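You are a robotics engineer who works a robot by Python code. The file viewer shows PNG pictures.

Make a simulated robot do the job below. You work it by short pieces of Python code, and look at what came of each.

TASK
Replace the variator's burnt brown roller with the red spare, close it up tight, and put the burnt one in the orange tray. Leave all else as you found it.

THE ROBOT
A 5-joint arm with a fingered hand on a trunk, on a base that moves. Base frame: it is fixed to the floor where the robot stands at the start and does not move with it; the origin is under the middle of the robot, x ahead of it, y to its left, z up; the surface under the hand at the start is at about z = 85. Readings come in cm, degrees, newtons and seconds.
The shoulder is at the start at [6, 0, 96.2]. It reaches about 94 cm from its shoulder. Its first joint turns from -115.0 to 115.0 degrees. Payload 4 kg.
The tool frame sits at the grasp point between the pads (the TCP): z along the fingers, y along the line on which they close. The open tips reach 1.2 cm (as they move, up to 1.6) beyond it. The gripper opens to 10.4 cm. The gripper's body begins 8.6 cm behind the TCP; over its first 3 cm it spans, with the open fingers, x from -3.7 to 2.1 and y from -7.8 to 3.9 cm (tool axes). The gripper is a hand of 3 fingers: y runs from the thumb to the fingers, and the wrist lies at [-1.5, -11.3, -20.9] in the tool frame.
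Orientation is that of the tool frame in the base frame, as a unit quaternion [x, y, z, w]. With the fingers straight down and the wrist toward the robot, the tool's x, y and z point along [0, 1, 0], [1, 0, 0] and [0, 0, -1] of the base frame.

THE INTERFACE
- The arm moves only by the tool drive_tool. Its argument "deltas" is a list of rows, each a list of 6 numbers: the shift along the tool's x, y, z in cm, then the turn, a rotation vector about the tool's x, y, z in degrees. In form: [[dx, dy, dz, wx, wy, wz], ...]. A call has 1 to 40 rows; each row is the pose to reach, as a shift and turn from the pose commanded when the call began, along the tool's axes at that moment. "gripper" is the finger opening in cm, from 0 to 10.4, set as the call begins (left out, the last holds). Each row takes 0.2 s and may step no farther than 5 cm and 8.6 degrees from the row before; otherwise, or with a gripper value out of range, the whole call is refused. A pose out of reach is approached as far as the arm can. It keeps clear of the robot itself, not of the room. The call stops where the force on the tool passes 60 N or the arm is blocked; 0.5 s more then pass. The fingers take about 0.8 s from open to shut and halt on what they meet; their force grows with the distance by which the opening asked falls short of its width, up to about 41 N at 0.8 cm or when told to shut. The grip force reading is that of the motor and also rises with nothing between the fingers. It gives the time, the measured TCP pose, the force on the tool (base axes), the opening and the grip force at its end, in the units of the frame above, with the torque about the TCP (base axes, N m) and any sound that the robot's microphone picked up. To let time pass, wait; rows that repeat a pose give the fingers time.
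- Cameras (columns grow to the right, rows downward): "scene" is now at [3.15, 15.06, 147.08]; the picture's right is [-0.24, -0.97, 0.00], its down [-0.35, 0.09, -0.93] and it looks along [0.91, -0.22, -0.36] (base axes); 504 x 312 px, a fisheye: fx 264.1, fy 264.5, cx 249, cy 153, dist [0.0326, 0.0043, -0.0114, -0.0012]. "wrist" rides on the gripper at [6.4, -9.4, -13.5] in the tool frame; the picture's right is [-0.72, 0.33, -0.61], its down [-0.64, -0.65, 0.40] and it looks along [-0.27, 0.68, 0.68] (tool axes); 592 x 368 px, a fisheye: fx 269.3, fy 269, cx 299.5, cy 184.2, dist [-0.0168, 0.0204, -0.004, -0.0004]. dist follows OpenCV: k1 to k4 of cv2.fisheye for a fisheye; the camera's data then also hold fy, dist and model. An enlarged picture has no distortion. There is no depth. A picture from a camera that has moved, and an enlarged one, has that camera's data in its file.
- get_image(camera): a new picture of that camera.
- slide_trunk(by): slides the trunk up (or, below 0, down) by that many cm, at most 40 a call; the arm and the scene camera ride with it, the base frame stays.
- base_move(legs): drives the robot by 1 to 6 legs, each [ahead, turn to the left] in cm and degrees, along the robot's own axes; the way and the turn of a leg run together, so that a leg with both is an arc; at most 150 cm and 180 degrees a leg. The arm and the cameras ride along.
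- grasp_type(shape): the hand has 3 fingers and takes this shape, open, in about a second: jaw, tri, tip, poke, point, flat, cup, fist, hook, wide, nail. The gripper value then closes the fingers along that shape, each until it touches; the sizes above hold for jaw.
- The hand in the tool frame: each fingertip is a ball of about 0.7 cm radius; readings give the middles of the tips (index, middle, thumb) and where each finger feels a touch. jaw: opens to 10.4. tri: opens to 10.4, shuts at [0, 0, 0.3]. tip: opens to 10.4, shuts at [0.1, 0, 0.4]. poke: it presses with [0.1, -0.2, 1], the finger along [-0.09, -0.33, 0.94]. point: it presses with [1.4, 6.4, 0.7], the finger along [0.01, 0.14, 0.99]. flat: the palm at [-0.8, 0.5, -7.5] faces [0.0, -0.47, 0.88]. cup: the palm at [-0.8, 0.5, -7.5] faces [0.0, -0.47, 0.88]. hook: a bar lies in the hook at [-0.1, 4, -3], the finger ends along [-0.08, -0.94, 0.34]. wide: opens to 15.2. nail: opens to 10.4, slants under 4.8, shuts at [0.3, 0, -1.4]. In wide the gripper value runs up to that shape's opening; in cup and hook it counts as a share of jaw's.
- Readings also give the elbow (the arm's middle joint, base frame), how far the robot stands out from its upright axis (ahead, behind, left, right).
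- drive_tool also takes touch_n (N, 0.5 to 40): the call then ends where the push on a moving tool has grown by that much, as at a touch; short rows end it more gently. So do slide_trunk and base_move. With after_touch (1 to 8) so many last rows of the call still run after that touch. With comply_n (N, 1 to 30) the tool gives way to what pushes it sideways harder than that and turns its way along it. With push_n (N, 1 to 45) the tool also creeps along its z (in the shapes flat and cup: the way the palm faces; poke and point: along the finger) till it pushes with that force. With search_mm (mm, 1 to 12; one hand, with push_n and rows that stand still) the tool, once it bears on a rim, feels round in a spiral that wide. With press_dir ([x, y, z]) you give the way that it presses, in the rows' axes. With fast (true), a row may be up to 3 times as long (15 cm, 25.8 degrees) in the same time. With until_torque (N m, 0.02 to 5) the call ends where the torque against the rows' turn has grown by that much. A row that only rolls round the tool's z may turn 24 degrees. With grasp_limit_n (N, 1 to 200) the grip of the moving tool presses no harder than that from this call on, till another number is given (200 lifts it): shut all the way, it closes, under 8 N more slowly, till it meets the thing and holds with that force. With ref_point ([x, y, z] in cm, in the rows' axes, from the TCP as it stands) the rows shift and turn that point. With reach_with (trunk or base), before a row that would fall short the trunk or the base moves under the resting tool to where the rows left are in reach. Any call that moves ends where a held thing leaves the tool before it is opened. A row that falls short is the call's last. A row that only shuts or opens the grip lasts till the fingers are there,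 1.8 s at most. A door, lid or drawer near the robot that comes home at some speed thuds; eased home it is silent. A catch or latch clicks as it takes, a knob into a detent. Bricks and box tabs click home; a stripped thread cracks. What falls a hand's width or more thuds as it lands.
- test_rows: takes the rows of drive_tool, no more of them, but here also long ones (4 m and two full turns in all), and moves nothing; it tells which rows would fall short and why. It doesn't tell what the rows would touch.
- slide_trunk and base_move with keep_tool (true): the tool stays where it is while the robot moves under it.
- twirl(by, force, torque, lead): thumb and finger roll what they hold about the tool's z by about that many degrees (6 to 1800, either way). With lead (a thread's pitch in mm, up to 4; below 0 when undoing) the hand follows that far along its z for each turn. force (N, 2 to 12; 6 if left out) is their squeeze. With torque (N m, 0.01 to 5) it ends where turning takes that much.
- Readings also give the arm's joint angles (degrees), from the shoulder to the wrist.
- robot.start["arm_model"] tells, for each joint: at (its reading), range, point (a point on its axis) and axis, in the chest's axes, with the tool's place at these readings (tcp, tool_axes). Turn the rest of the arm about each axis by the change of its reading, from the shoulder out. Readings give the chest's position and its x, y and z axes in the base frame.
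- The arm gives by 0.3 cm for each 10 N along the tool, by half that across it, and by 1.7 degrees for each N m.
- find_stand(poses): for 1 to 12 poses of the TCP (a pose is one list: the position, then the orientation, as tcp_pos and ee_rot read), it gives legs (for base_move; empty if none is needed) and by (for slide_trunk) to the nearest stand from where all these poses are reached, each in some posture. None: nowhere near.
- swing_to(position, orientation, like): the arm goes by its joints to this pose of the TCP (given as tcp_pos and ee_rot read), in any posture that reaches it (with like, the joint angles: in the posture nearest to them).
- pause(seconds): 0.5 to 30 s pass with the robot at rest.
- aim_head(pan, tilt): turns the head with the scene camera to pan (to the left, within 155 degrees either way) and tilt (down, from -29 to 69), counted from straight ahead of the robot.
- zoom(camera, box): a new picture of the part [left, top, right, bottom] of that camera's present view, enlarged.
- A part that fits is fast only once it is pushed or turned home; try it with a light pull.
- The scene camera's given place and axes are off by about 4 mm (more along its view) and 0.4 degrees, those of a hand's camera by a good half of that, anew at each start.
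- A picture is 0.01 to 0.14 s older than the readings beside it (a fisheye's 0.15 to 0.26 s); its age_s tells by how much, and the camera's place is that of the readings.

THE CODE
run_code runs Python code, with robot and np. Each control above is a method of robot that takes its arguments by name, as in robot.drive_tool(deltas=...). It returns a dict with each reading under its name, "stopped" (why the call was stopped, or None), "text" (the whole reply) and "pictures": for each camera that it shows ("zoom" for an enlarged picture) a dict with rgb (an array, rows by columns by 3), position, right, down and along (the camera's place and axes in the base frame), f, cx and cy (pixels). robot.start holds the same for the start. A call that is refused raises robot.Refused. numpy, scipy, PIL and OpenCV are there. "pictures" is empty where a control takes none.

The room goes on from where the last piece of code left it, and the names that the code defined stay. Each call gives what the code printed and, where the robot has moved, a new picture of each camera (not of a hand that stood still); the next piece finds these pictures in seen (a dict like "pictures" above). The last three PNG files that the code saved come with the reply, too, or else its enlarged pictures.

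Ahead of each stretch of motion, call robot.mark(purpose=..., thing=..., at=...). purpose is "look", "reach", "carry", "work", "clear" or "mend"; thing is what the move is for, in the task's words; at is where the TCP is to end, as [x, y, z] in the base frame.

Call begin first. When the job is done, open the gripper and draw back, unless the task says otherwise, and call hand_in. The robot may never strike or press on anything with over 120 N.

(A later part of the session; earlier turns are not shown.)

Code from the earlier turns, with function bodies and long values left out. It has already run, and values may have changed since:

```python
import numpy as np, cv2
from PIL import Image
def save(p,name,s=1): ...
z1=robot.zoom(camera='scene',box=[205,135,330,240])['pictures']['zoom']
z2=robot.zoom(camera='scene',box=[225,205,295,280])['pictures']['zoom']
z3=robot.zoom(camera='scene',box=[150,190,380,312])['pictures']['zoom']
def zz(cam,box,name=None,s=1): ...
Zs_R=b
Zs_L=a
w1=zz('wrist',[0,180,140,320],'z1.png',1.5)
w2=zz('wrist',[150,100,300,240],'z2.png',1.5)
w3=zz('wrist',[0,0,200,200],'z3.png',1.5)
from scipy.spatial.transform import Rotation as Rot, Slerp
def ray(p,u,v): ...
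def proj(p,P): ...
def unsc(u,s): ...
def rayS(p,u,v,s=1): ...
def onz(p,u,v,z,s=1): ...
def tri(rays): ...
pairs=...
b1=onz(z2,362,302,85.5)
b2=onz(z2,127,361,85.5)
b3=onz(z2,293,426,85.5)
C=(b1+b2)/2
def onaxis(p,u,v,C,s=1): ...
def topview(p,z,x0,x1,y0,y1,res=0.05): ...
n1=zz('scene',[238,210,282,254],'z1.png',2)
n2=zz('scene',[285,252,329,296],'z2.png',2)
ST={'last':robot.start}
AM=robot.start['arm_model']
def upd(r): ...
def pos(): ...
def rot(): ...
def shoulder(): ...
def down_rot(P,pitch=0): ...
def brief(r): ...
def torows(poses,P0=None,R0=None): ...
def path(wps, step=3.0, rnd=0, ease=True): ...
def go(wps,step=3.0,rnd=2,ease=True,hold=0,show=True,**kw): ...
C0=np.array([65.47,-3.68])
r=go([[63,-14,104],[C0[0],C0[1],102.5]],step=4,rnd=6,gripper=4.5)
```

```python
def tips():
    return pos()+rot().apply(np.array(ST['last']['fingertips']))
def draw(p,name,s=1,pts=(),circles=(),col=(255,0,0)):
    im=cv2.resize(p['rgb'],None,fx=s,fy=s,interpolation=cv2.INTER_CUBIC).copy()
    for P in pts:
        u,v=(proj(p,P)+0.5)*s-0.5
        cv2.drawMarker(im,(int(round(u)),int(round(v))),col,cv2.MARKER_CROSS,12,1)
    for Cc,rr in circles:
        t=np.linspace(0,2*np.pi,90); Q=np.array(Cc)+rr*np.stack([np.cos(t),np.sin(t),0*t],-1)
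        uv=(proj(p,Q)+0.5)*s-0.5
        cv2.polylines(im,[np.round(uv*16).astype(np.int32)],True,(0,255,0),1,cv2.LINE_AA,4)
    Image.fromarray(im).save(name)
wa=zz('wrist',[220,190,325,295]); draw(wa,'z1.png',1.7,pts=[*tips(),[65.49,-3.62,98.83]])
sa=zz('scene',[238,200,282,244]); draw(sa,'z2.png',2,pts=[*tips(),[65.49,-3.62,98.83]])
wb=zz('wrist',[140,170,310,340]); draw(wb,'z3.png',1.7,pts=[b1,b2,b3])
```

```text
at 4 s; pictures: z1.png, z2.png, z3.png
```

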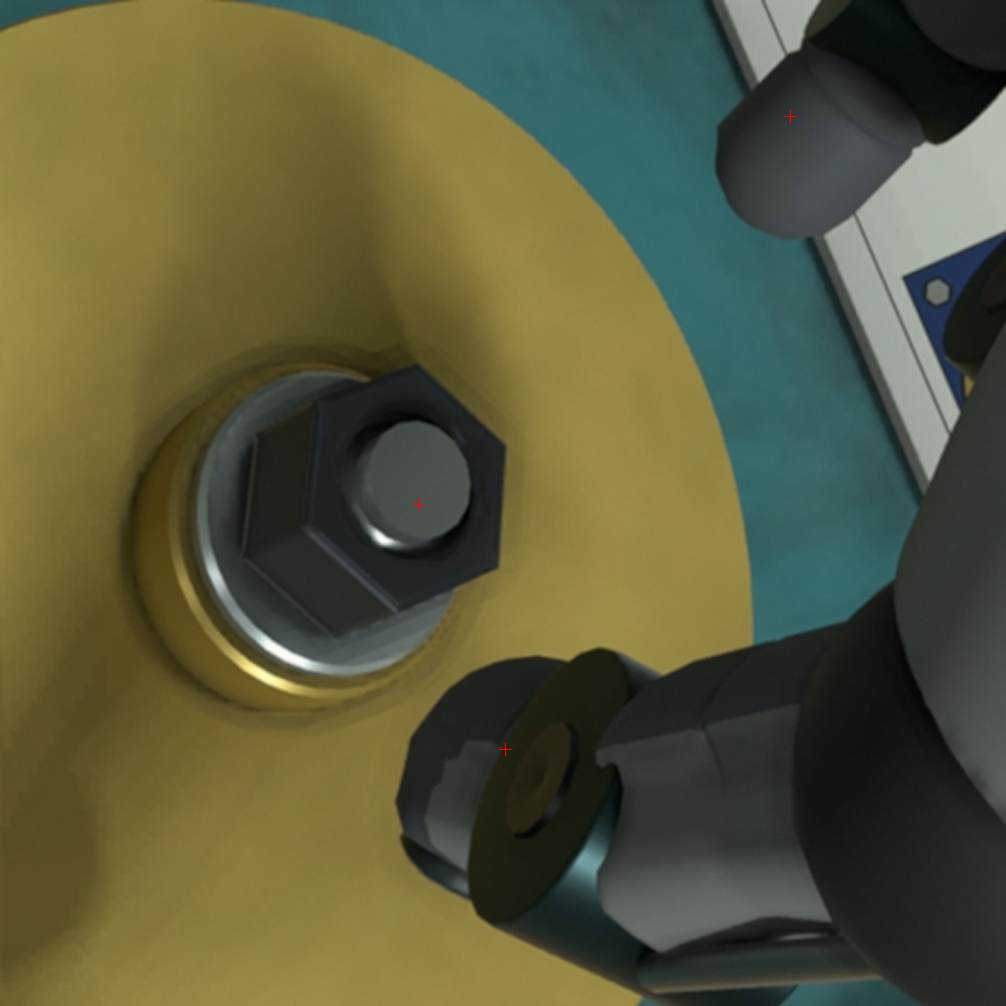

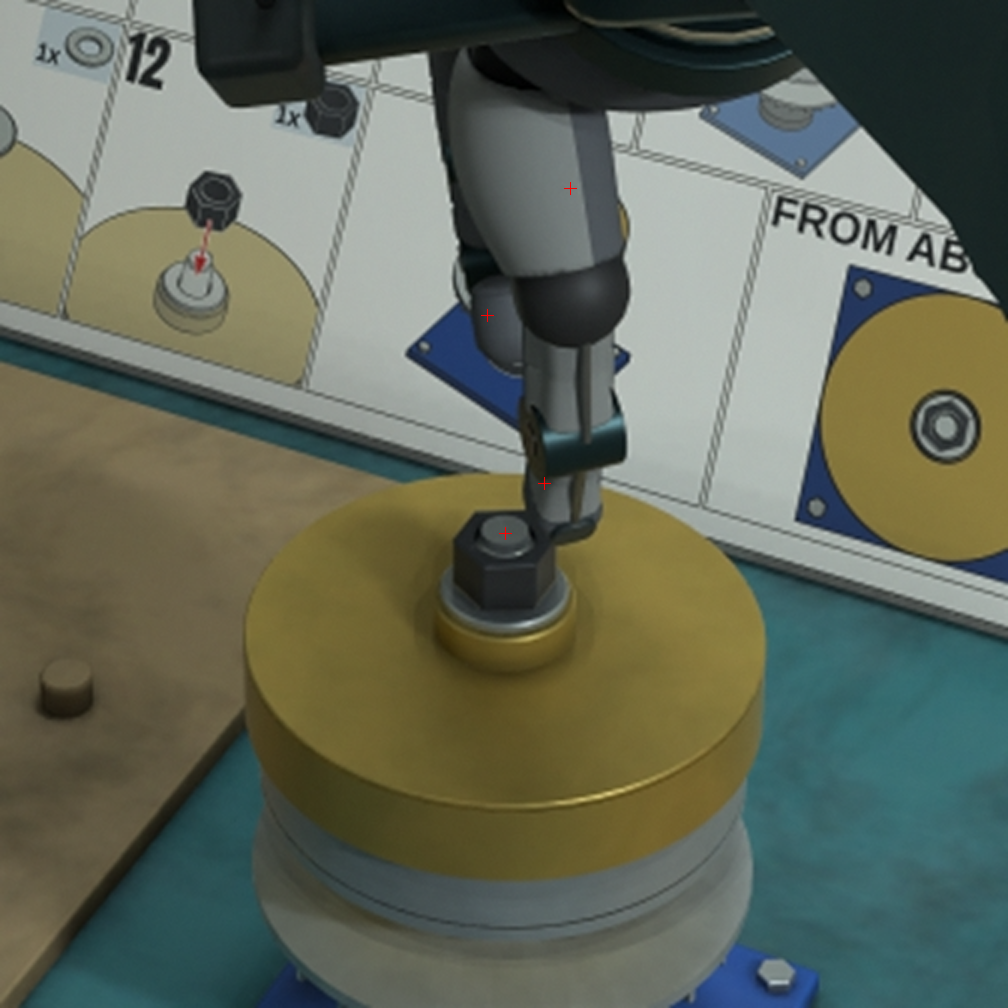

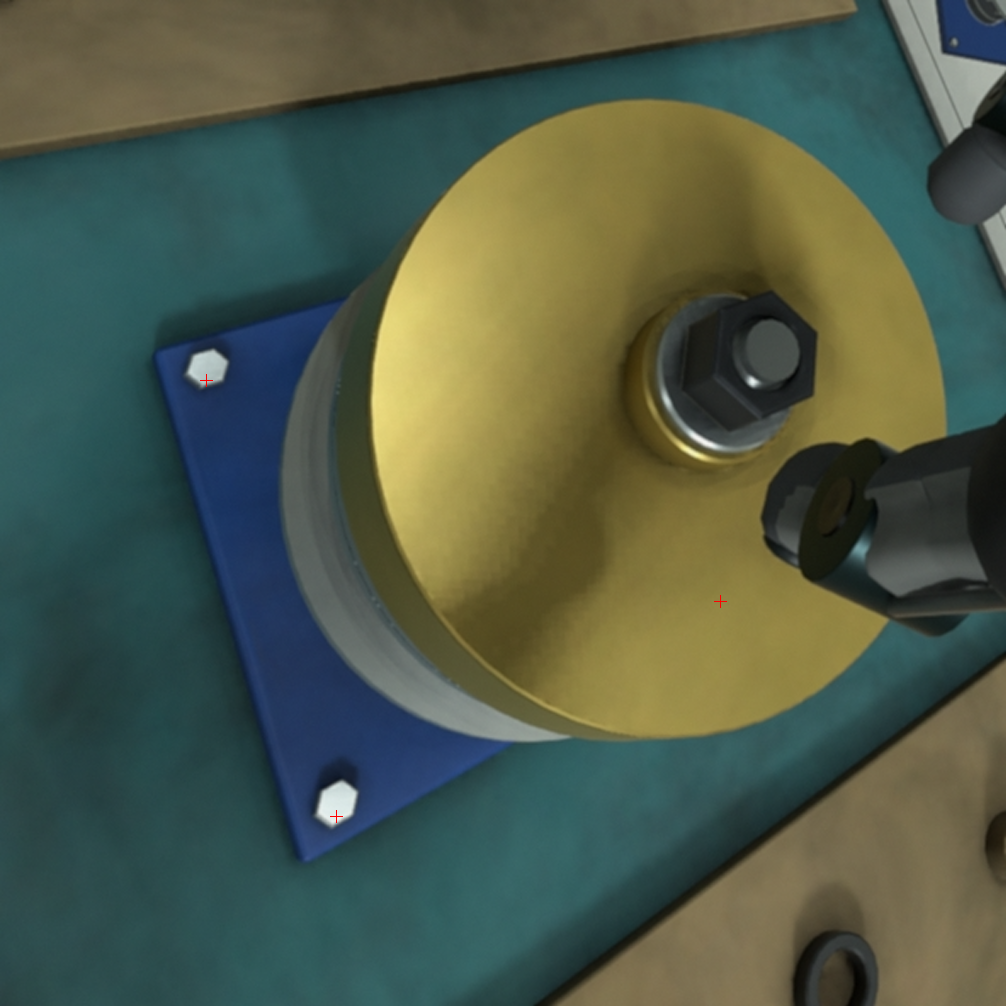

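```python
wc=zz('wrist',[235,270,345,368]); draw(wc,'z1.png',1.7)
wd=zz('wrist',[75,30,285,215]); draw(wd,'z2.png',1.7)
we=zz('wrist',[235,0,425,190]); draw(we,'z3.png',1.7)
TIP1=tips().copy(); POSE1=(pos(),rot())
```

```text
at 4 s; pictures: z1.png, z2.png, z3.png
```

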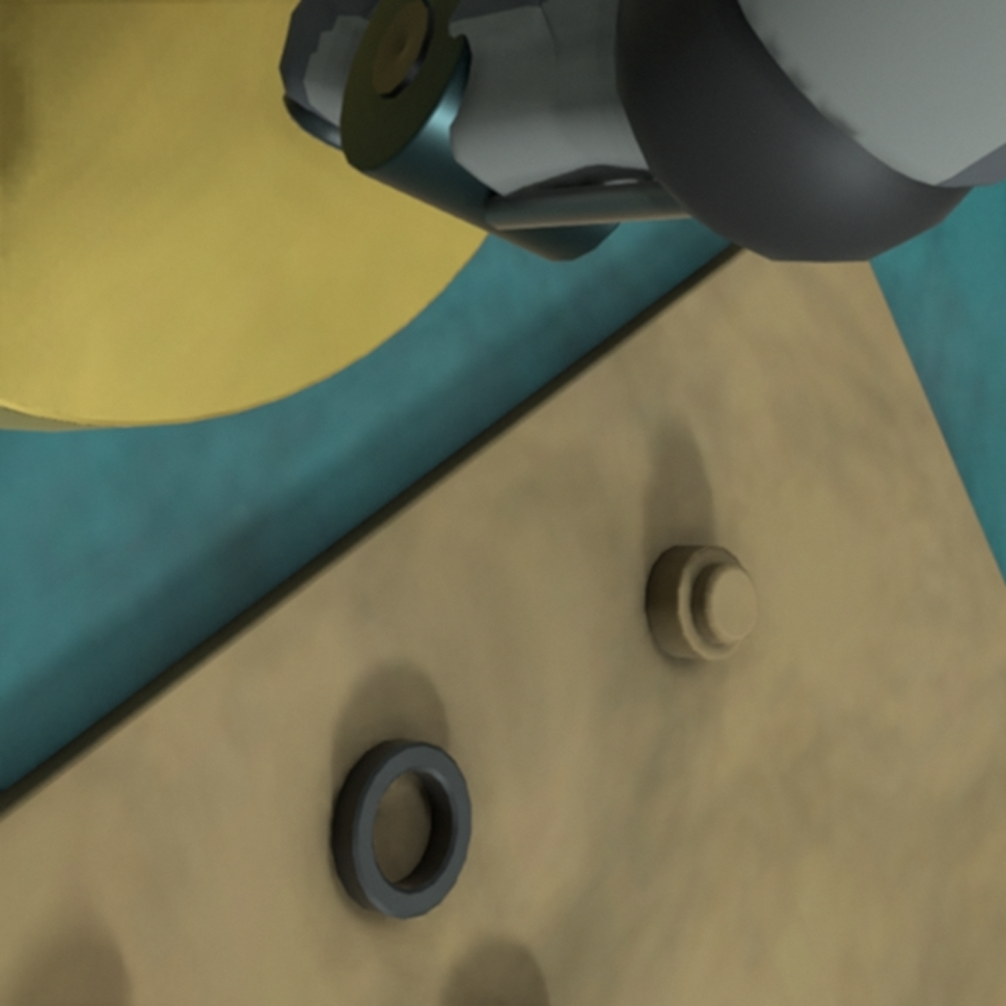

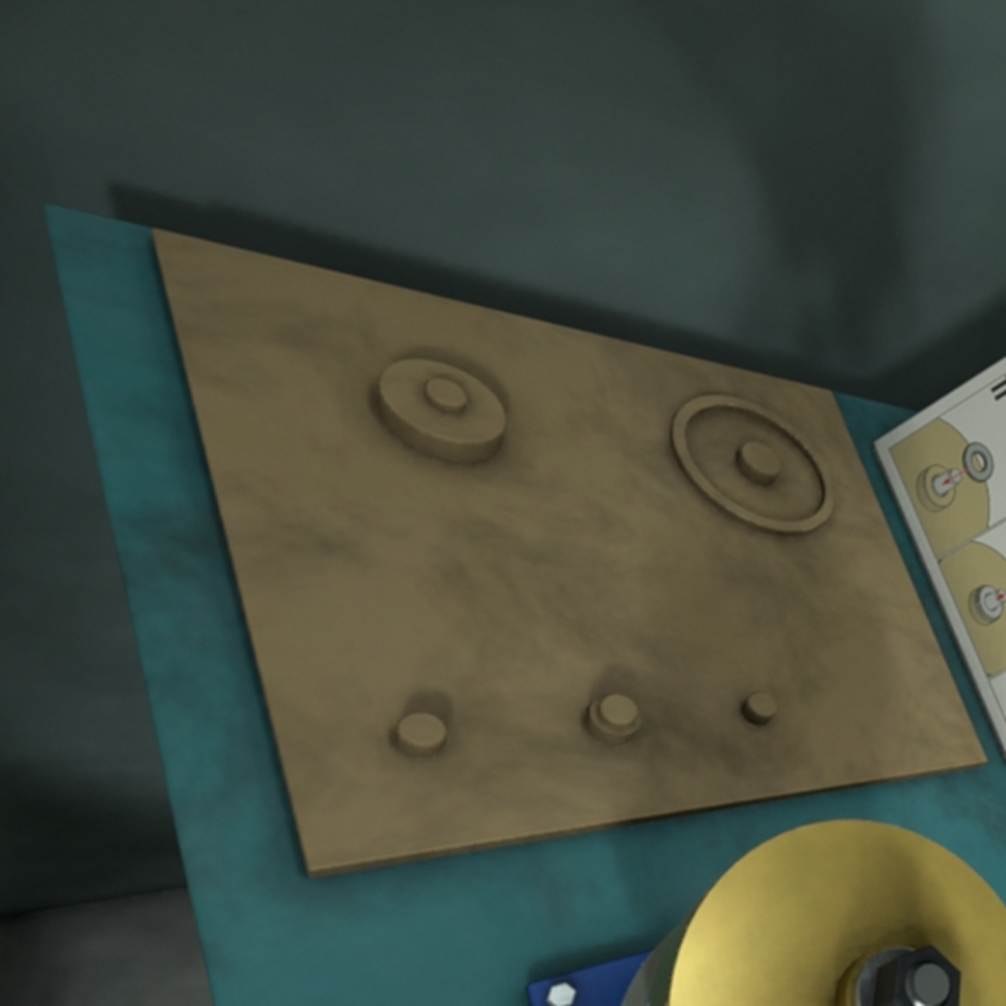

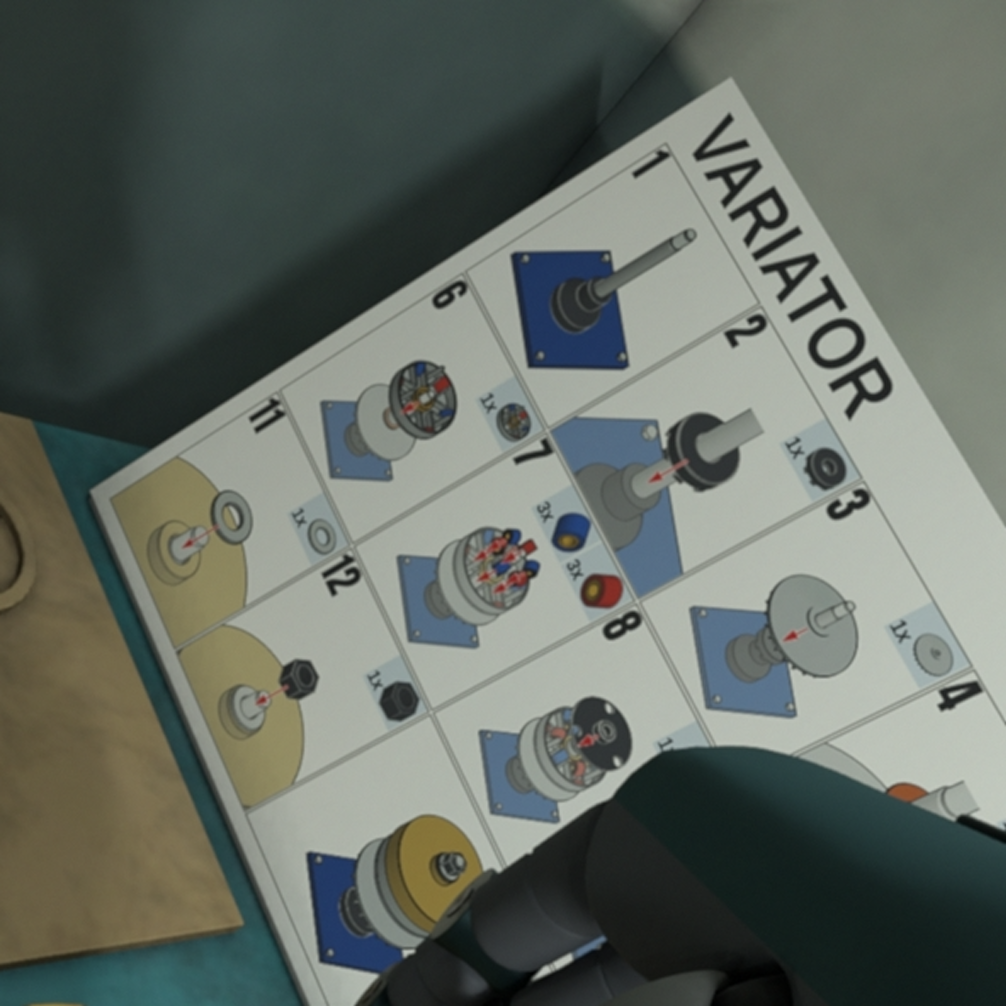

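```python
q=zz('wrist',[305,70,365,115]); draw(q,'z1.png',1.7)
q=zz('wrist',[300,35,345,80]); draw(q,'z2.png',1.7)
q=zz('wrist',[330,108,378,152]); draw(q,'z3.png',1.7)
from scipy.optimize import least_squares
OBS=[] # (name, cam, pic, u, v, sigma_px)
def ob(name,cam,p,u,v,s=1,sig=1.0): OBS.append((name,cam,{k:v_ for k,v_ in p.items() if k!='rgb'},unsc(u,s),unsc(v,s),sig))
for k,(s_,w_) in pairs.items():
    ob(k,'s',Zs_R,*s_,2); ob(k,'w',w1,*w_,1.5)
ob('mc','s',Zs_R,257,97,2); ob('mc','w',w3,540,787,1.5)
ob('b1','s',n1,775,818,2); ob('b1','w',w3,147,821,1.5)
ob('b2','s',n1,210,956,2); ob('b2','w',wb,207,367,1.7)
ob('b3','s',z2,293,426); ob('b3','w',wb,337,803,1.7)
ob('shaft','s',n1,504,376,2); ob('shaft','w',wa,415,482,1.7)
ob('ring1','w',wc,409,829,1.7); ob('pegS','w',wc,731,603,1.7)
ob('ring1','s',n2,423,236,2);ob('ring2','s',n2,611,302,2);ob('ring3','s',n2,808,371,2);ob('red','s',n2,383,425,2);ob('pegS','s',n2,524,33,2)
for k,s_,w_ in [('ringpeg',(582,243),(761,458)),('big',(352,424),(447,391)),('p1',(824,419),(761,705)),('p2',(731,511),(618,709)),('p3',(627,638),(423,730)),('Lc1',(62,524),(152,229)),('Lc2',(673,782),(308,871)),('Lc3',(549,130),(832,390))]:
    ob(k,'s',Zs_L,*s_,2); ob(k,'w',wd,*w_,1.7)
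ob('Lc4','w',wb,856,8,1.7,2); ob('Lc4','w',w3,247,521,1.5,1.5)
ob('shTL','w',we,731,77,1.7); ob('shTL','s',z1,92,61)
ob('shTR','w',w3,862,397,1.5); ob('shTR','s',z1,460,119)
KNOWN={}
def corr(p,x):
    M=np.array([p['right'],p['down'],p['along']]).T
    M2=M@Rot.from_rotvec(np.radians(x[3:6])).as_matrix()
    q=dict(p); q['position']=np.array(p['position'])+M@x[:3]; q['right'],q['down'],q['along']=M2.T
    return q
CAL={'w':np.zeros(6),'s':np.zeros(6)}
def BA(show=True):
    names=sorted({o[0] for o in OBS if o[0] not in KNOWN})
    names=[n for n in names if sum(o[0]==n for o in OBS)>1]
    X0=np.array([tri([ray(o[2],o[3],o[4]) for o in OBS if o[0]==n])[0] for n in names])
    use=[o for o in OBS if o[0] in names or o[0] in KNOWN]
    def f(x):
        cal={'w':x[:6],'s':x[6:12]}; X=dict(zip(names,x[12:].reshape(-1,3))); X.update(KNOWN)
        res=[]
        for n,c,p,u,v,sg in use:
            q=corr(p,cal[c]); d=np.linalg.norm(X[n]-q['position'])
            sg2=np.hypot(sg,0.02/d*p['f'])
            res+=list((proj(q,X[n])-[u,v])/sg2)
        res+=list(x[:3]/0.2)+list(x[3:6]/0.25)+list(x[6:9]/np.array([.35,.35,.6]))+list(x[9:12]/0.4)
        return np.array(res)
    s=least_squares(f,np.r_[CAL['w'],CAL['s'],X0.ravel()],loss='soft_l1',f_scale=2)
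    CAL['w']=s.x[:6];CAL['s']=s.x[6:12]
    cov=np.linalg.inv(s.jac.T@s.jac); sd=np.sqrt(np.diag(cov))
    X=dict(zip(names,s.x[12:].reshape(-1,3)))
    if show:
        print('w',CAL['w'],sd[:6]);print('s',CAL['s'],sd[6:12])
        for i,n in enumerate(names): print(n,X[n],sd[12+3*i:15+3*i])
        rr=s.fun[:2*len(use)].reshape(-1,2)
        print('rms',np.sqrt((rr**2).mean()),[(o[0],o[1],rr[i].round(1)) for i,o in enumerate(use) if np.abs(rr[i]).max()>2])
    return X
X=BA()
W=lambda p: corr(p,CAL['w']); S=lambda p: corr(p,CAL['s'])
print((proj(W(wa),TIP1)+.5)*1.7-.5,(proj(S(sa),TIP1)+.5)*2-.5)
```

```text
w [-0.11 -0.08 -0.11 -0.33  0.14  0.04] [0.17 0.18 0.2  0.23 0.18 0.15]
s [-0.21  0.19 -0.49  0.21  0.02  0.03] [0.24 0.28 0.23 0.21 0.2  0.15]
Lc1 [81.12 29.68 85.1 ] [0.39 0.3  0.3 ]
Lc2 [64.84 10.9  85.24] [0.28 0.2  0.27]
Lc3 [101.83  11.77  85.16] [0.86 0.31 0.55]
Lc4 [86.06 -7.06 84.92] [0.42 0.26 0.3 ]
b1 [ 66.07 -10.18  85.34] [0.29 0.19 0.25]
b2 [65.08  3.08 85.3 ] [0.28 0.19 0.27]
b3 [58.92 -4.03 85.4 ] [0.25 0.17 0.26]
big [81.97 19.95 86.77] [0.4  0.27 0.31]
mc [ 71.9  -23.11  85.15] [0.38 0.23 0.34]
p1 [78.92  3.84 86.29] [0.44 0.23 0.38]
p2 [74.52  7.74 86.68] [0.36 0.22 0.32]
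p3 [70.08 11.63 86.12] [0.32 0.22 0.29]
pegL [ 43.1  -23.56  87.03] [0.19 0.15 0.27]
pegS [ 63.87 -21.31  86.59] [0.28 0.2  0.25]
red [ 54.31 -13.41  86.78] [0.23 0.16 0.25]
ring1 [ 59.39 -16.72  85.96] [0.26 0.18 0.25]
ring2 [ 56.72 -19.74  86.05] [0.25 0.17 0.26]
ring3 [ 54.07 -22.73  86.1 ] [0.24 0.17 0.26]
ringpeg [91.6  11.2  86.26] [0.62 0.28 0.45]
shTL [112.93  -1.58 110.79] [0.84 0.32 0.32]
shTR [ 85.6  -33.76 111.03] [0.54 0.32 0.27]
shaft [65.51 -3.44 98.88] [0.26 0.19 0.24]
rms 0.3337039740630735 []
[[ 797.21  110.68]
 [1256.58  316.96]
 [ 518.93  740.82]] [[494.64 316.23]
 [578.58 188.18]
 [552.83 481.81]]
at 4 s; pictures: z1.png, z2.png, z3.png
```

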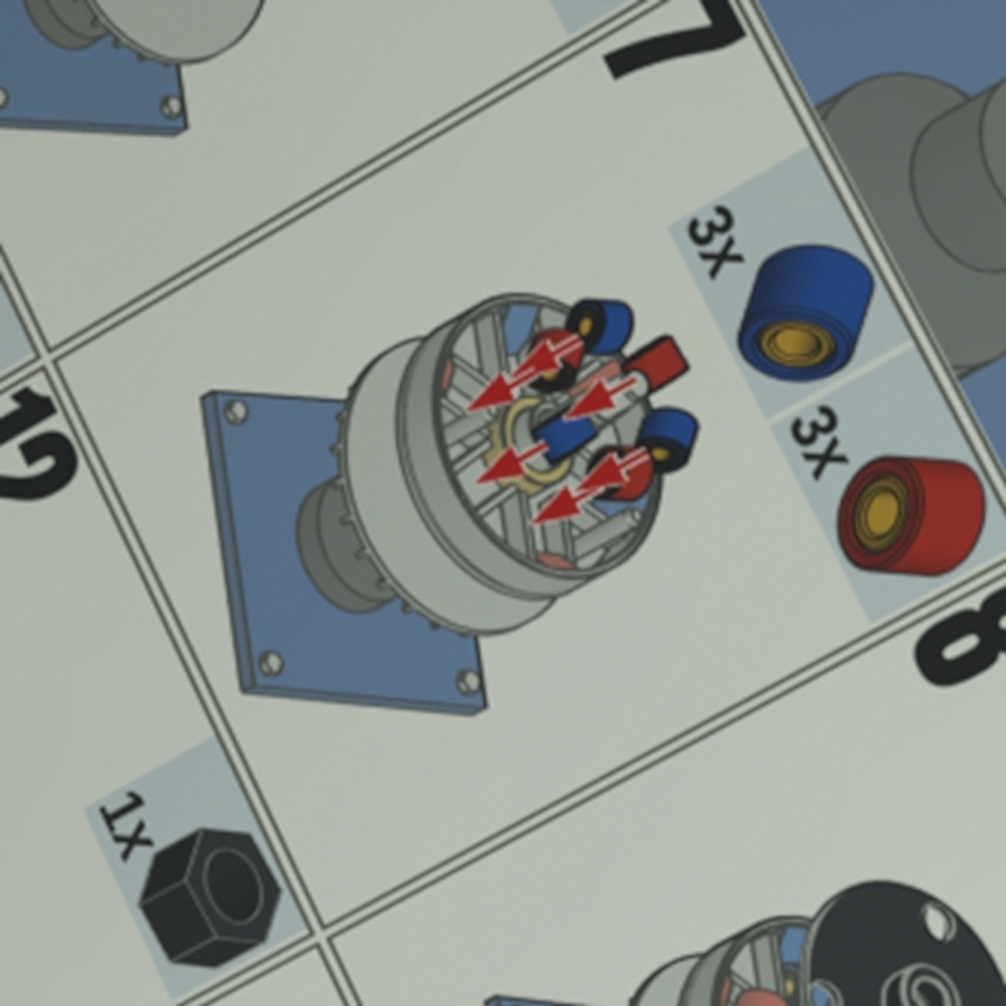

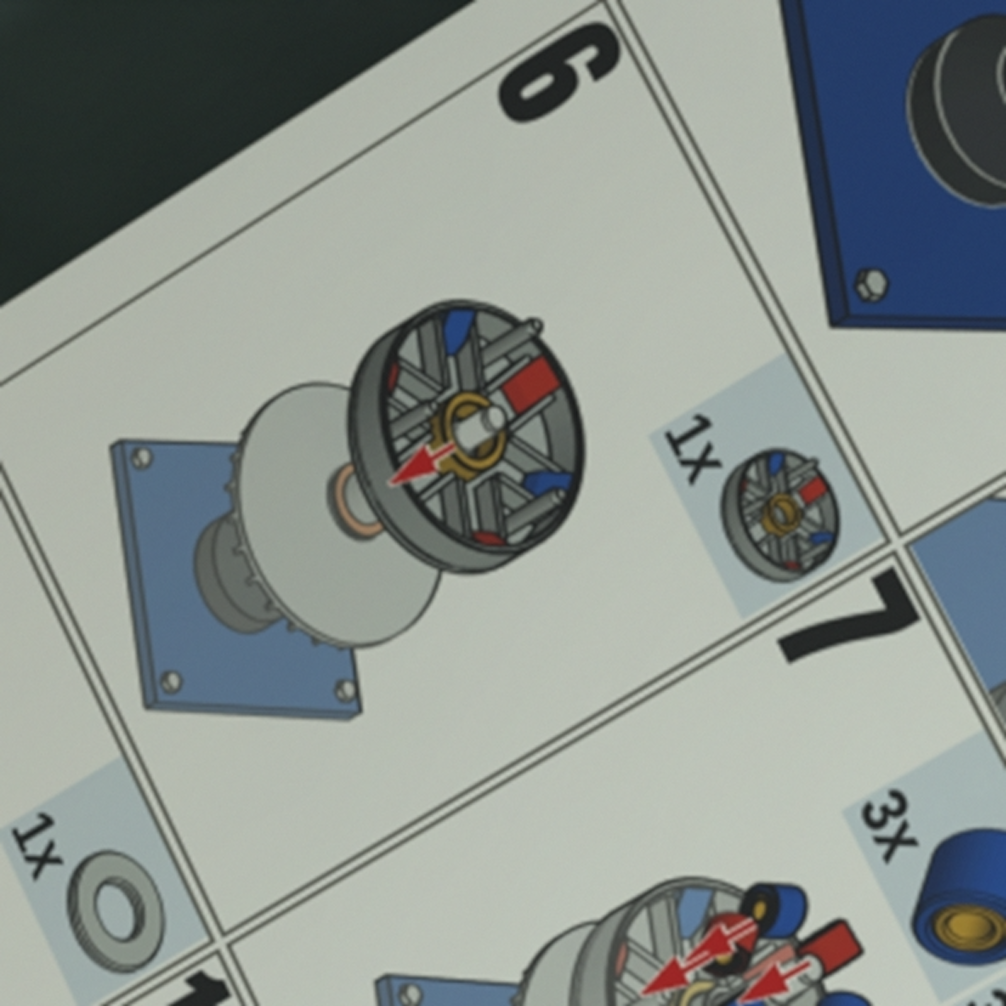

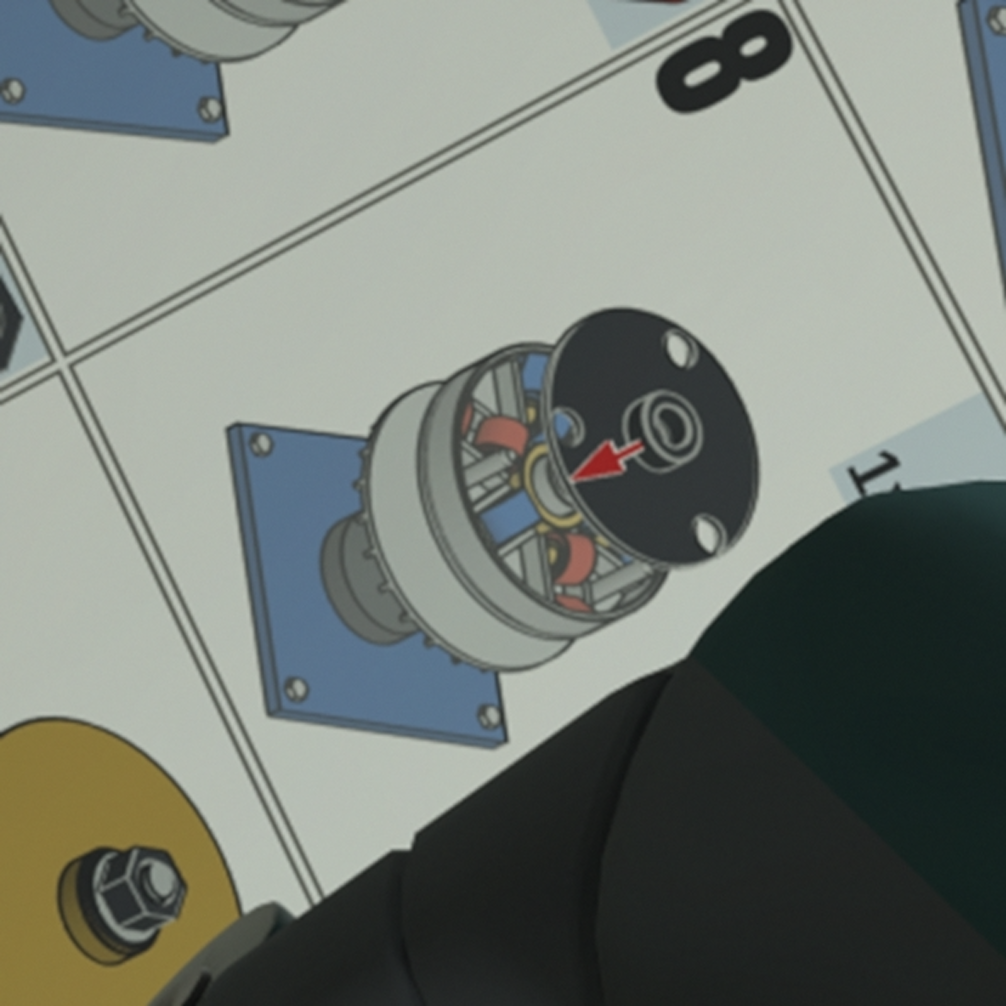

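```python
KNOWN['i1']=TIP1[0];KNOWN['t1']=TIP1[2]
ob('i1','w',wa,805,150,1.7,8); ob('t1','w',wa,515,772,1.7,10)
ob('i1','s',sa,513,328,2,3); ob('t1','s',sa,563,490,2,3)
X=BA()
def fitcirc(p,uv,s,z=None,C=None):
    # circle on a horizontal plane: z known -> centre,r ; axis known -> z,r
    def pts(z): return np.array([onz(p,u,v,z,s) for u,v in uv])
    if z is not None:
        Q=pts(z); f=lambda x: np.linalg.norm(Q[:,:2]-x[:2],axis=1)-x[2]
        o=least_squares(f,np.r_[Q[:,:2].mean(0),1]); return o.x,np.abs(o.fun).max().round(3)
    f=lambda x: np.linalg.norm(pts(x[0])[:,:2]-C[:2],axis=1)-x[1]
    o=least_squares(f,[C[2],1]); return o.x,np.abs(o.fun).max().round(3)
Cs=X['shaft']
hexv=[(416,364),(505,446),(498,567),(397,610),(310,527),(319,406)]
zt=fitcirc(W(wa),hexv,1.7,C=Cs); print('nut top',zt, fitcirc(W(wa),hexv,1.7,z=zt[0][0]))
for u,v in hexv:
    Q=onz(W(wa),u,v,zt[0][0],1.7)-Cs; print(np.degrees(np.arctan2(Q[1],Q[0])).round(1),end=' ')
print('\nnut bottom',fitcirc(W(wa),[(257,437),(247,556),(333,636)],1.7,C=Cs))
print('washer top',fitcirc(W(wa),[(330,374),(260,400),(208,480),(215,580),(280,650),(350,668),(420,645)],1.7,C=Cs))
print('boss bottom',fitcirc(W(wa),[(215,395),(150,475),(135,550),(160,635),(230,697),(300,710),(370,695)],1.7,C=Cs))
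print('cover top',fitcirc(W(wb),[(650,99),(520,138),(400,262),(371,400),(420,590),(560,710),(720,735),(880,630),(946,420),(880,215)],1.7,C=Cs))
```

```text
w [-0.13 -0.32 -0.19 -0.15  0.11 -0.02] [0.08 0.08 0.16 0.17 0.16 0.12]
s [-0.27  0.08 -0.72  0.3  -0.12  0.  ] [0.24 0.25 0.17 0.18 0.17 0.14]
Lc1 [81.29 30.03 85.19] [0.27 0.16 0.25]
Lc2 [65.   11.14 85.29] [0.18 0.09 0.22]
Lc3 [102.08  12.12  85.3 ] [0.77 0.16 0.52]
Lc4 [86.35 -6.82 85.  ] [0.28 0.16 0.25]
b1 [ 66.31 -10.01  85.39] [0.16 0.11 0.19]
b2 [65.27  3.3  85.36] [0.17 0.09 0.21]
b3 [59.11 -3.85 85.45] [0.14 0.09 0.2 ]
big [82.16 20.27 86.87] [0.29 0.13 0.26]
mc [ 72.2  -22.97  85.2 ] [0.25 0.15 0.29]
p1 [79.15  4.1  86.38] [0.34 0.12 0.34]
p2 [74.73  7.99 86.76] [0.25 0.1  0.27]
p3 [70.26 11.89 86.19] [0.21 0.1  0.24]
pegL [ 43.29 -23.5   87.05] [0.09 0.1  0.21]
pegS [ 64.12 -21.18  86.64] [0.14 0.12 0.19]
red [ 54.51 -13.28  86.82] [0.12 0.1  0.19]
ring1 [ 59.62 -16.59  86.  ] [0.13 0.11 0.19]
ring2 [ 56.95 -19.63  86.08] [0.13 0.11 0.2 ]
ring3 [ 54.3  -22.64  86.13] [0.12 0.11 0.2 ]
ringpeg [91.84 11.51 86.38] [0.53 0.14 0.41]
shTL [113.26  -1.25 111.01] [0.75 0.18 0.23]
shTR [ 85.87 -33.59 111.23] [0.49 0.24 0.19]
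shaft [65.69 -3.24 98.99] [0.15 0.1  0.18]
rms 0.3492385642817514 []
nut top (array([98.92,  1.05]), np.float64(0.01)) (array([65.69, -3.24,  1.05]), np.float64(0.01))
22.1 -40.4 -101.4 -162.4 140.1 81.9 
nut bottom (array([97.88,  1.08]), np.float64(0.004))
washer top (array([97.69,  1.3 ]), np.float64(0.038))
boss bottom (array([96.81,  1.51]), np.float64(0.038))
cover top (array([96.69,  5.44]), np.float64(0.11))
at 4 s; pictures: none, as the robot has not moved
```

```python
Cs=X['shaft'].copy()
r=go([[Cs[0],Cs[1],100.8],[Cs[0],Cs[1],98.97]],step=1.0,rnd=1,gripper=3.2,touch_n=6)
def look(P,half,name='z1.png',cam='wrist',s=1.7,pts=(),circles=(),showtips=True):
    full=robot.get_image(camera=cam)['pictures'][cam]
    F=W if cam=='wrist' else S
    u,v=proj(F(full),P); H,Wd=full['rgb'].shape[:2]
    u=np.clip(u,half,Wd-half);v=np.clip(v,half,H-half)
    z=zz(cam,[int(u-half),int(v-half),int(u+half),int(v+half)])
    if name: draw(F(z),name,s,pts=list(pts)+(list(tips()) if showtips else []),circles=circles)
    return z
wa2=look(Cs,50,'z1.png',pts=[Cs]); sa2=look(Cs,22,'z2.png','scene',2,pts=[Cs])
```

```text
{'t': 5.9, 'stopped': None, 'tcp_pos': [65.65, -3.23, 99.05], 'ee_rot': [0.735, 0.678, 0.002, 0.001], 'contact_force': [0.3, 0.0, -0.1], 'ft_torque': [0.02, 0.01, -0.02], 'opening': 3.1, 'grip_force': 0.0, 'fingertips': [[-0.01, 2.35, 0.41], [-0.96, -0.46, -4.71], [0.02, -2.37, 0.32]], 'joint angles': [4.6, 16.8, 0.0, 91.6, 0.0, 34.3, 0.1]}
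at 6 s; pictures: scene, wrist, z1.png, z2.png
```

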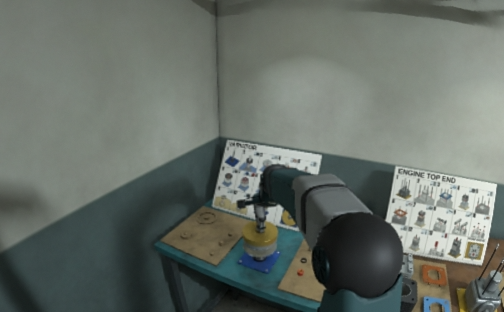

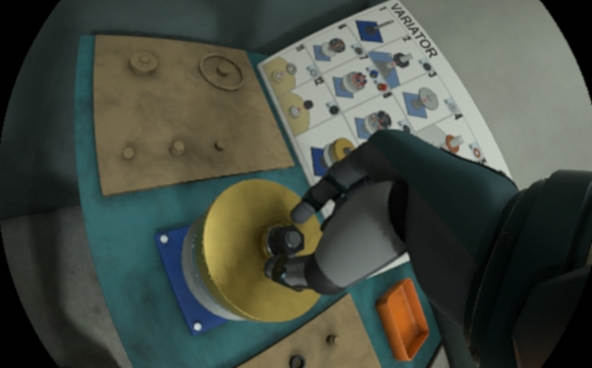

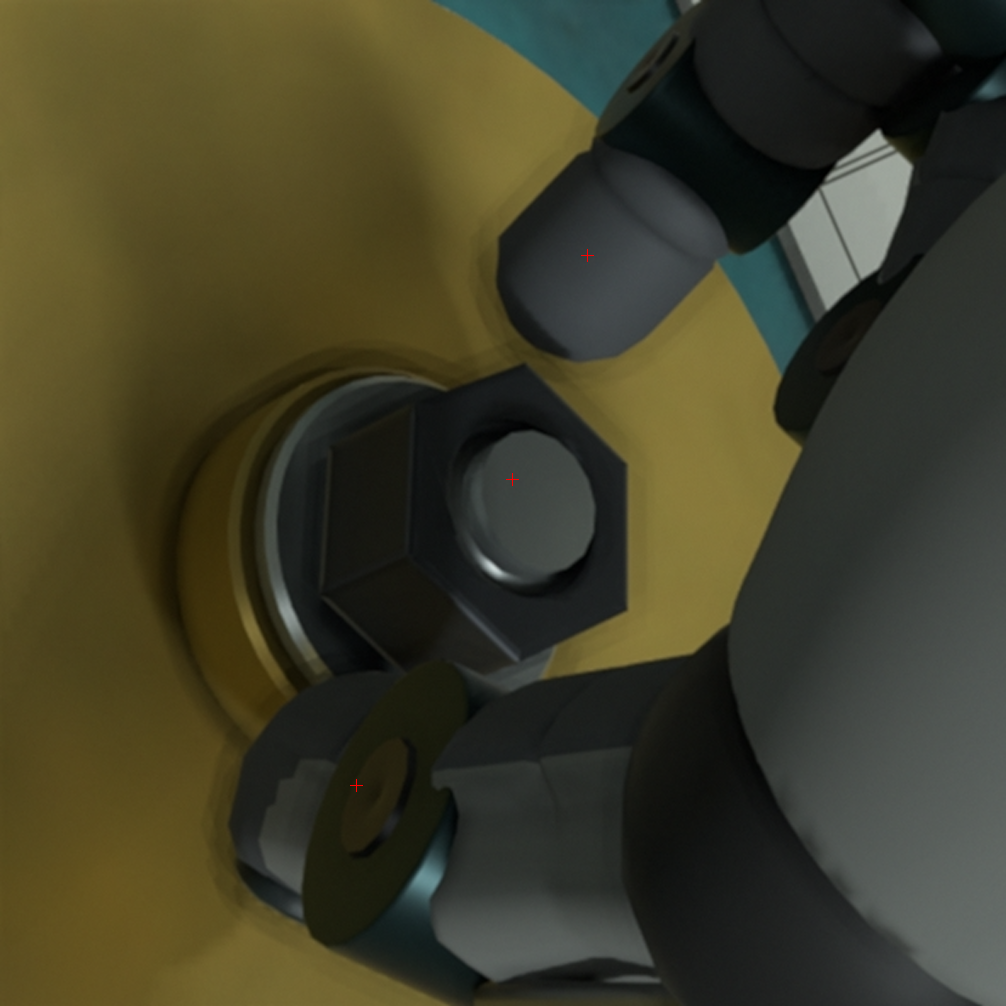

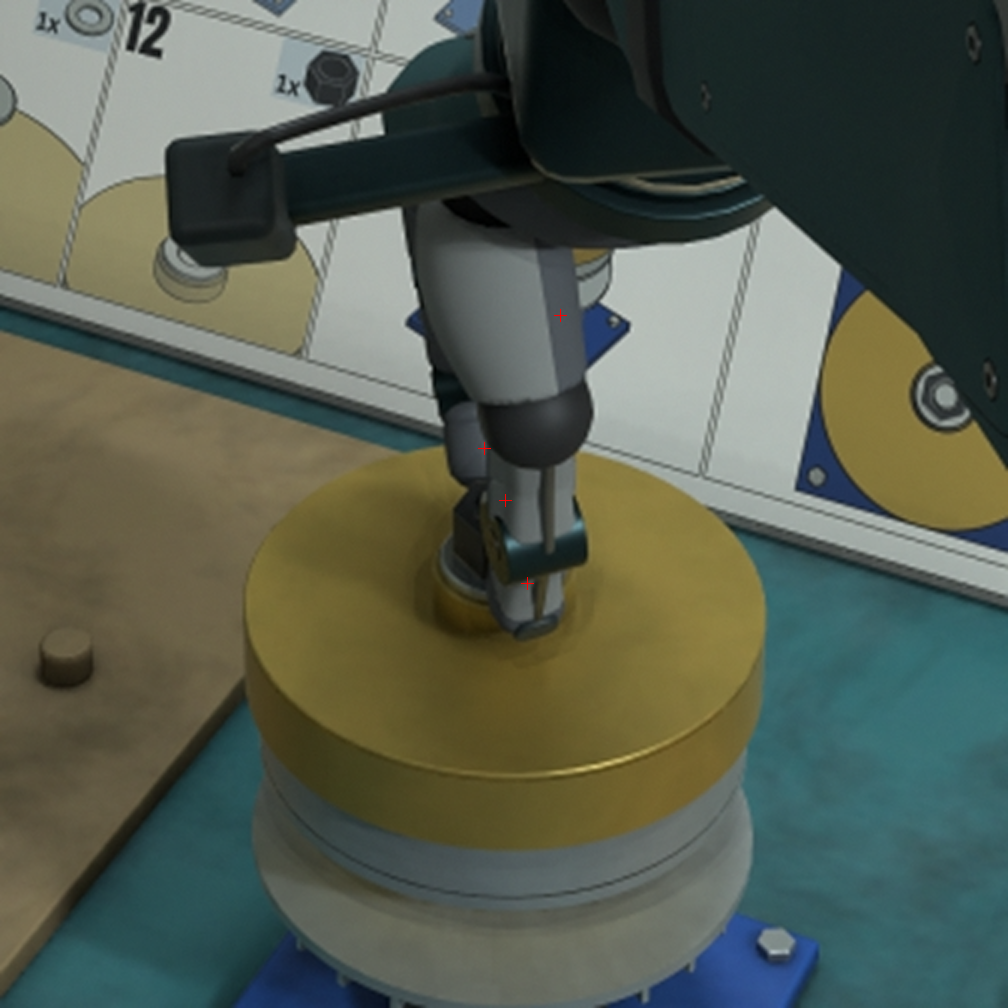

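```python
def totool(P): return rot().inv().apply(np.asarray(P)-pos())
hex2=[(525,364),(627,462),(627,608),(520,660),(410,555),(414,403)]
for z in (98.7,98.9,99.1,99.3):
    c,e=fitcirc(W(wa2),hex2,1.7,z=z); print(z,c.round(3),e,totool([c[0],c[1],z]))
print(fitcirc(W(wa),hexv,1.7,z=98.92)[0].tolist())
print(wa2['position'],wa2['right'],wa2['down'],wa2['along'])
print(totool(wa2['position']),rot().inv().apply([wa2['right'],wa2['down'],wa2['along']]).round(4).tolist())
P1,R1=POSE1
print(R1.inv().apply(wa['position']-P1),R1.inv().apply([wa['right'],wa['down'],wa['along']]).round(4).tolist())
wb2=zz('wrist',[140,170,310,340]); draw(W(wb2),'z3.png',1.7,pts=[X['b2'],X['b3'],Cs])
wd2=zz('wrist',[75,20,305,215]); draw(W(wd2),'z2.png',1.7,pts=list(X.values()))
```

```text
98.7 [65.75 -3.55  1.1 ] 0.012 [-0.31  0.12  0.35]
98.9 [65.61 -3.44  1.08] 0.012 [-0.21 -0.02  0.15]
99.1 [65.48 -3.33  1.07] 0.012 [-0.11 -0.16 -0.05]
99.3 [65.35 -3.22  1.05] 0.012 [-0.01 -0.3  -0.25]
[65.68695860166224, -3.2422957948194013, 1.0549499483765636]
[ 56.52   3.87 112.45] [ 0.26 -0.74  0.61] [-0.7  -0.58 -0.41] [ 0.66 -0.32 -0.68]
[  6.36  -9.62 -13.43] [[-0.7196, 0.3243, -0.6141], [-0.6394, -0.6543, 0.4038], [-0.271, 0.6832, 0.6781]]
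[  6.35  -9.62 -13.42] [[-0.7193, 0.3274, -0.6127], [-0.6414, -0.6515, 0.405], [-0.2665, 0.6844, 0.6787]]
at 6 s; pictures: z3.png, z2.png
```

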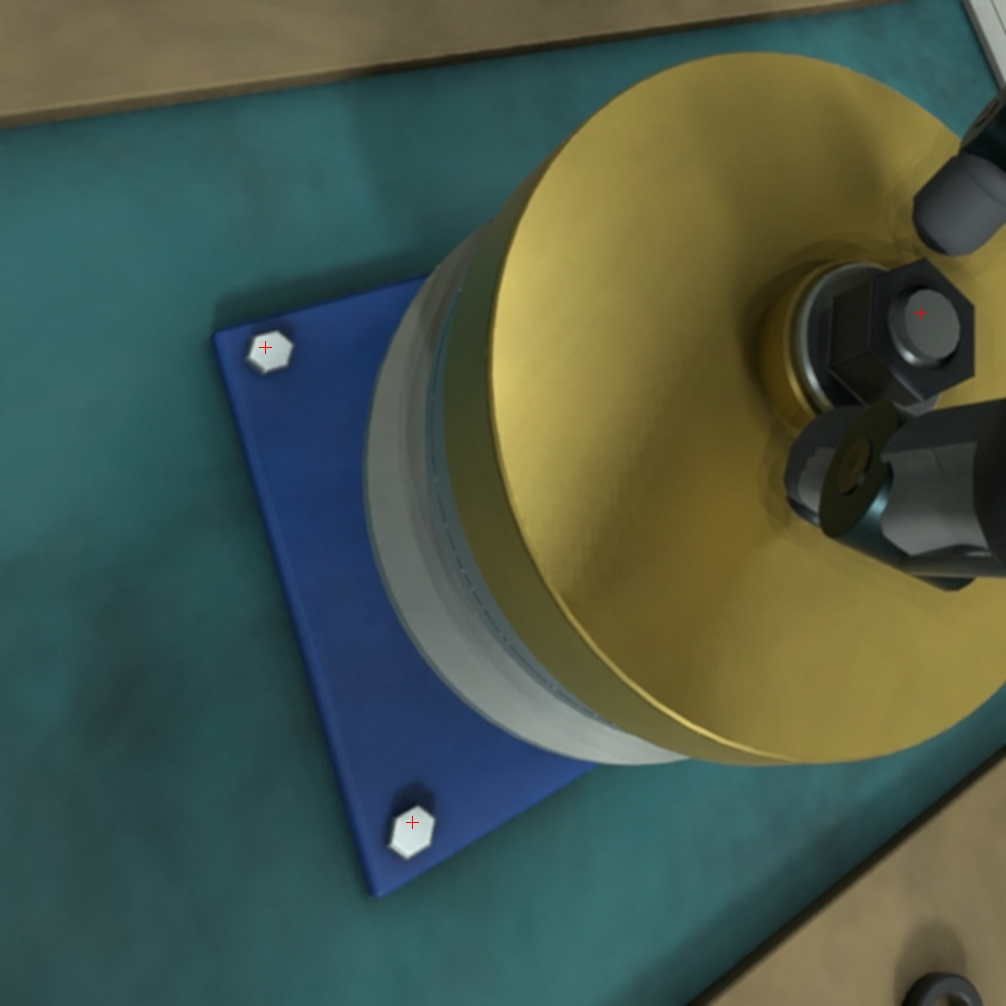

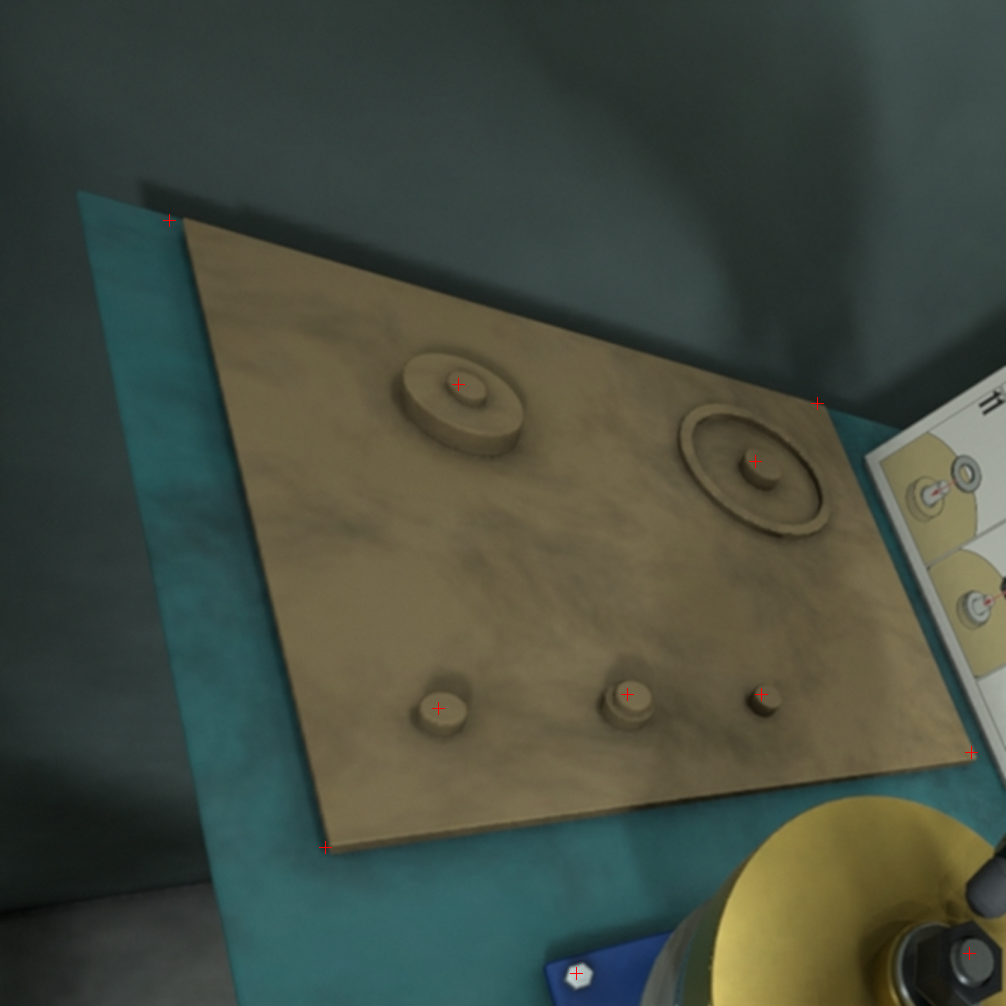

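```python
def FK(q,r=None):
    r=r or ST['last']
    P=np.array(AM['tcp'],float); M=np.array(AM['tool_axes']).T
    for j in range(6,-1,-1):
        ax=np.array(AM['axis'][j],float)
        if np.linalg.norm(ax)<.5: continue
        Rj=Rot.from_rotvec(ax/np.linalg.norm(ax)*np.radians(q[j]-AM['at'][j])); p0=np.array(AM['point'][j])
        P=p0+Rj.apply(P-p0); M=Rj.as_matrix()@M
    A=np.array(r['chest axes']).T
    return np.array(r['chest position'])+A@P, Rot.from_matrix(A@M)
for q,P,qq,pic in [([34.8,20.8,0,81.2,0,41.0,-0.3],[57.97,-34.24,101.96],[0.885,0.466,-0.001,0.0],w1),([5.1,16.1,0,86.9,0,40.2,-0.3],[65.65,-3.83,102.43],[0.737,0.676,-0.003,0.0],wa),([4.6,16.8,0,91.6,0,34.3,0.1],[65.65,-3.23,99.05],[0.735,0.678,0.002,0.001],wa2)]:
    Pf,Rf=FK(q); Rr=Rot.from_quat(qq)
    print(Pf-P,(Rr.inv()*Rf).as_rotvec(degrees=True), (down_rot(P).inv()*Rr).as_rotvec(degrees=True))
    print('   cam in tool',Rr.inv().apply(pic['position']-P),Rr.inv().apply([pic['right'],pic['down'],pic['along']]).round(4).tolist())
    print('   cam in FK  ',Rf.inv().apply(pic['position']-Pf),Rf.inv().apply([pic['right'],pic['down'],pic['along']]).round(4).tolist())
for p_ in (z1,sa,sa2): print(p_['position'].tolist(),p_['right'].tolist(),p_['along'].tolist())
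```

```text
[-0.03 -0.21  0.06] [-0.05 -0.09  0.1 ] [ 0.05 -0.1  -0.17]
   cam in tool [  6.45  -9.4  -13.53] [[-0.718, 0.3254, -0.6153], [-0.6411, -0.6533, 0.4026], [-0.2711, 0.6837, 0.6776]]
   cam in FK   [  6.6   -9.5  -13.49] [[-0.7183, 0.3272, -0.6139], [-0.6416, -0.6526, 0.403], [-0.2689, 0.6835, 0.6787]]
[-0.2  -0.08  0.1 ] [-0.03  0.07 -0.09] [ 0.23 -0.25 -0.07]
   cam in tool [  6.35  -9.62 -13.42] [[-0.7193, 0.3274, -0.6127], [-0.6414, -0.6515, 0.405], [-0.2665, 0.6844, 0.6787]]
   cam in FK   [  6.48  -9.41 -13.32] [[-0.7191, 0.3267, -0.6133], [-0.6409, -0.6526, 0.4039], [-0.2682, 0.6837, 0.6788]]
[-0.16 -0.14  0.11] [-0.06 -0.04  0.06] [-0.24  0.09  0.18]
   cam in tool [  6.36  -9.62 -13.43] [[-0.7196, 0.3243, -0.6141], [-0.6394, -0.6543, 0.4038], [-0.271, 0.6832, 0.6781]]
   cam in FK   [  6.49  -9.47 -13.33] [[-0.7196, 0.3256, -0.6133], [-0.6398, -0.654, 0.4035], [-0.2698, 0.6828, 0.679]]
[3.15, 15.06, 147.08] [-0.2364, -0.9717, 0.0] [0.9063, -0.2205, -0.3605]
[3.17, 15.07, 147.08] [-0.2364, -0.9717, 0.0001] [0.9063, -0.2205, -0.3606]
[3.15, 15.08, 147.08] [-0.2364, -0.9717, 0.0001] [0.9063, -0.2205, -0.3605]
at 6 s; pictures: none, as the robot has not moved
```

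```python
robot.mark(purpose='work',thing='variator nut',at=[65.65,-3.25,99.3])
r=upd(robot.twirl(by=-720,force=8,lead=-1.5)); print(r['text'])
wa3=look(Cs,50,'z1.png',pts=[Cs])
```

```text
t: 9.3
tcp_pos: [65.64, -3.26, 99.07]
ee_rot: [0.735, 0.678, 0.002, 0.001]
contact_force: [0.2, -0.2, 0.3]
mean force: [-0.04, -0.69, 0.35]
ft_torque: [0.01, -0.01, -0.03]
opening: 1.2
grip_force: 8.0
shape: tip
fingertips: [[0.05, 1.28, 0.45], [-0.89, -0.2, -5.93], [0.11, -1.59, 0.21]]
touch: [[0.23, 0.92, 0.4], -, [-0.04, -1.07, 0.27]]
joint angles: [4.6, 16.8, 0.0, 91.6, 0.0, 34.3, 0.1]
elbow: [19.32, -1.12, 127.87]
trunk travel left (down, up): [-47.5, 51.5]
robot x, y, heading: [-0.04, -0.42, 0.1]
stands out: [69.8, 28.6, 32.6, 32.6]
chest position: [-0.11, -0.1, 96.25]
chest axes: [[1.0, 0.0, 0.0], [0.0, 1.0, 0.0], [0.0, 0.0, 1.0]]
head pan, tilt: [-13.7, 21.1]
fingers rolled: 0.0
strokes: 0
stopped: the wrist has no room to roll
at 9 s; pictures: scene, wrist, z1.png
```

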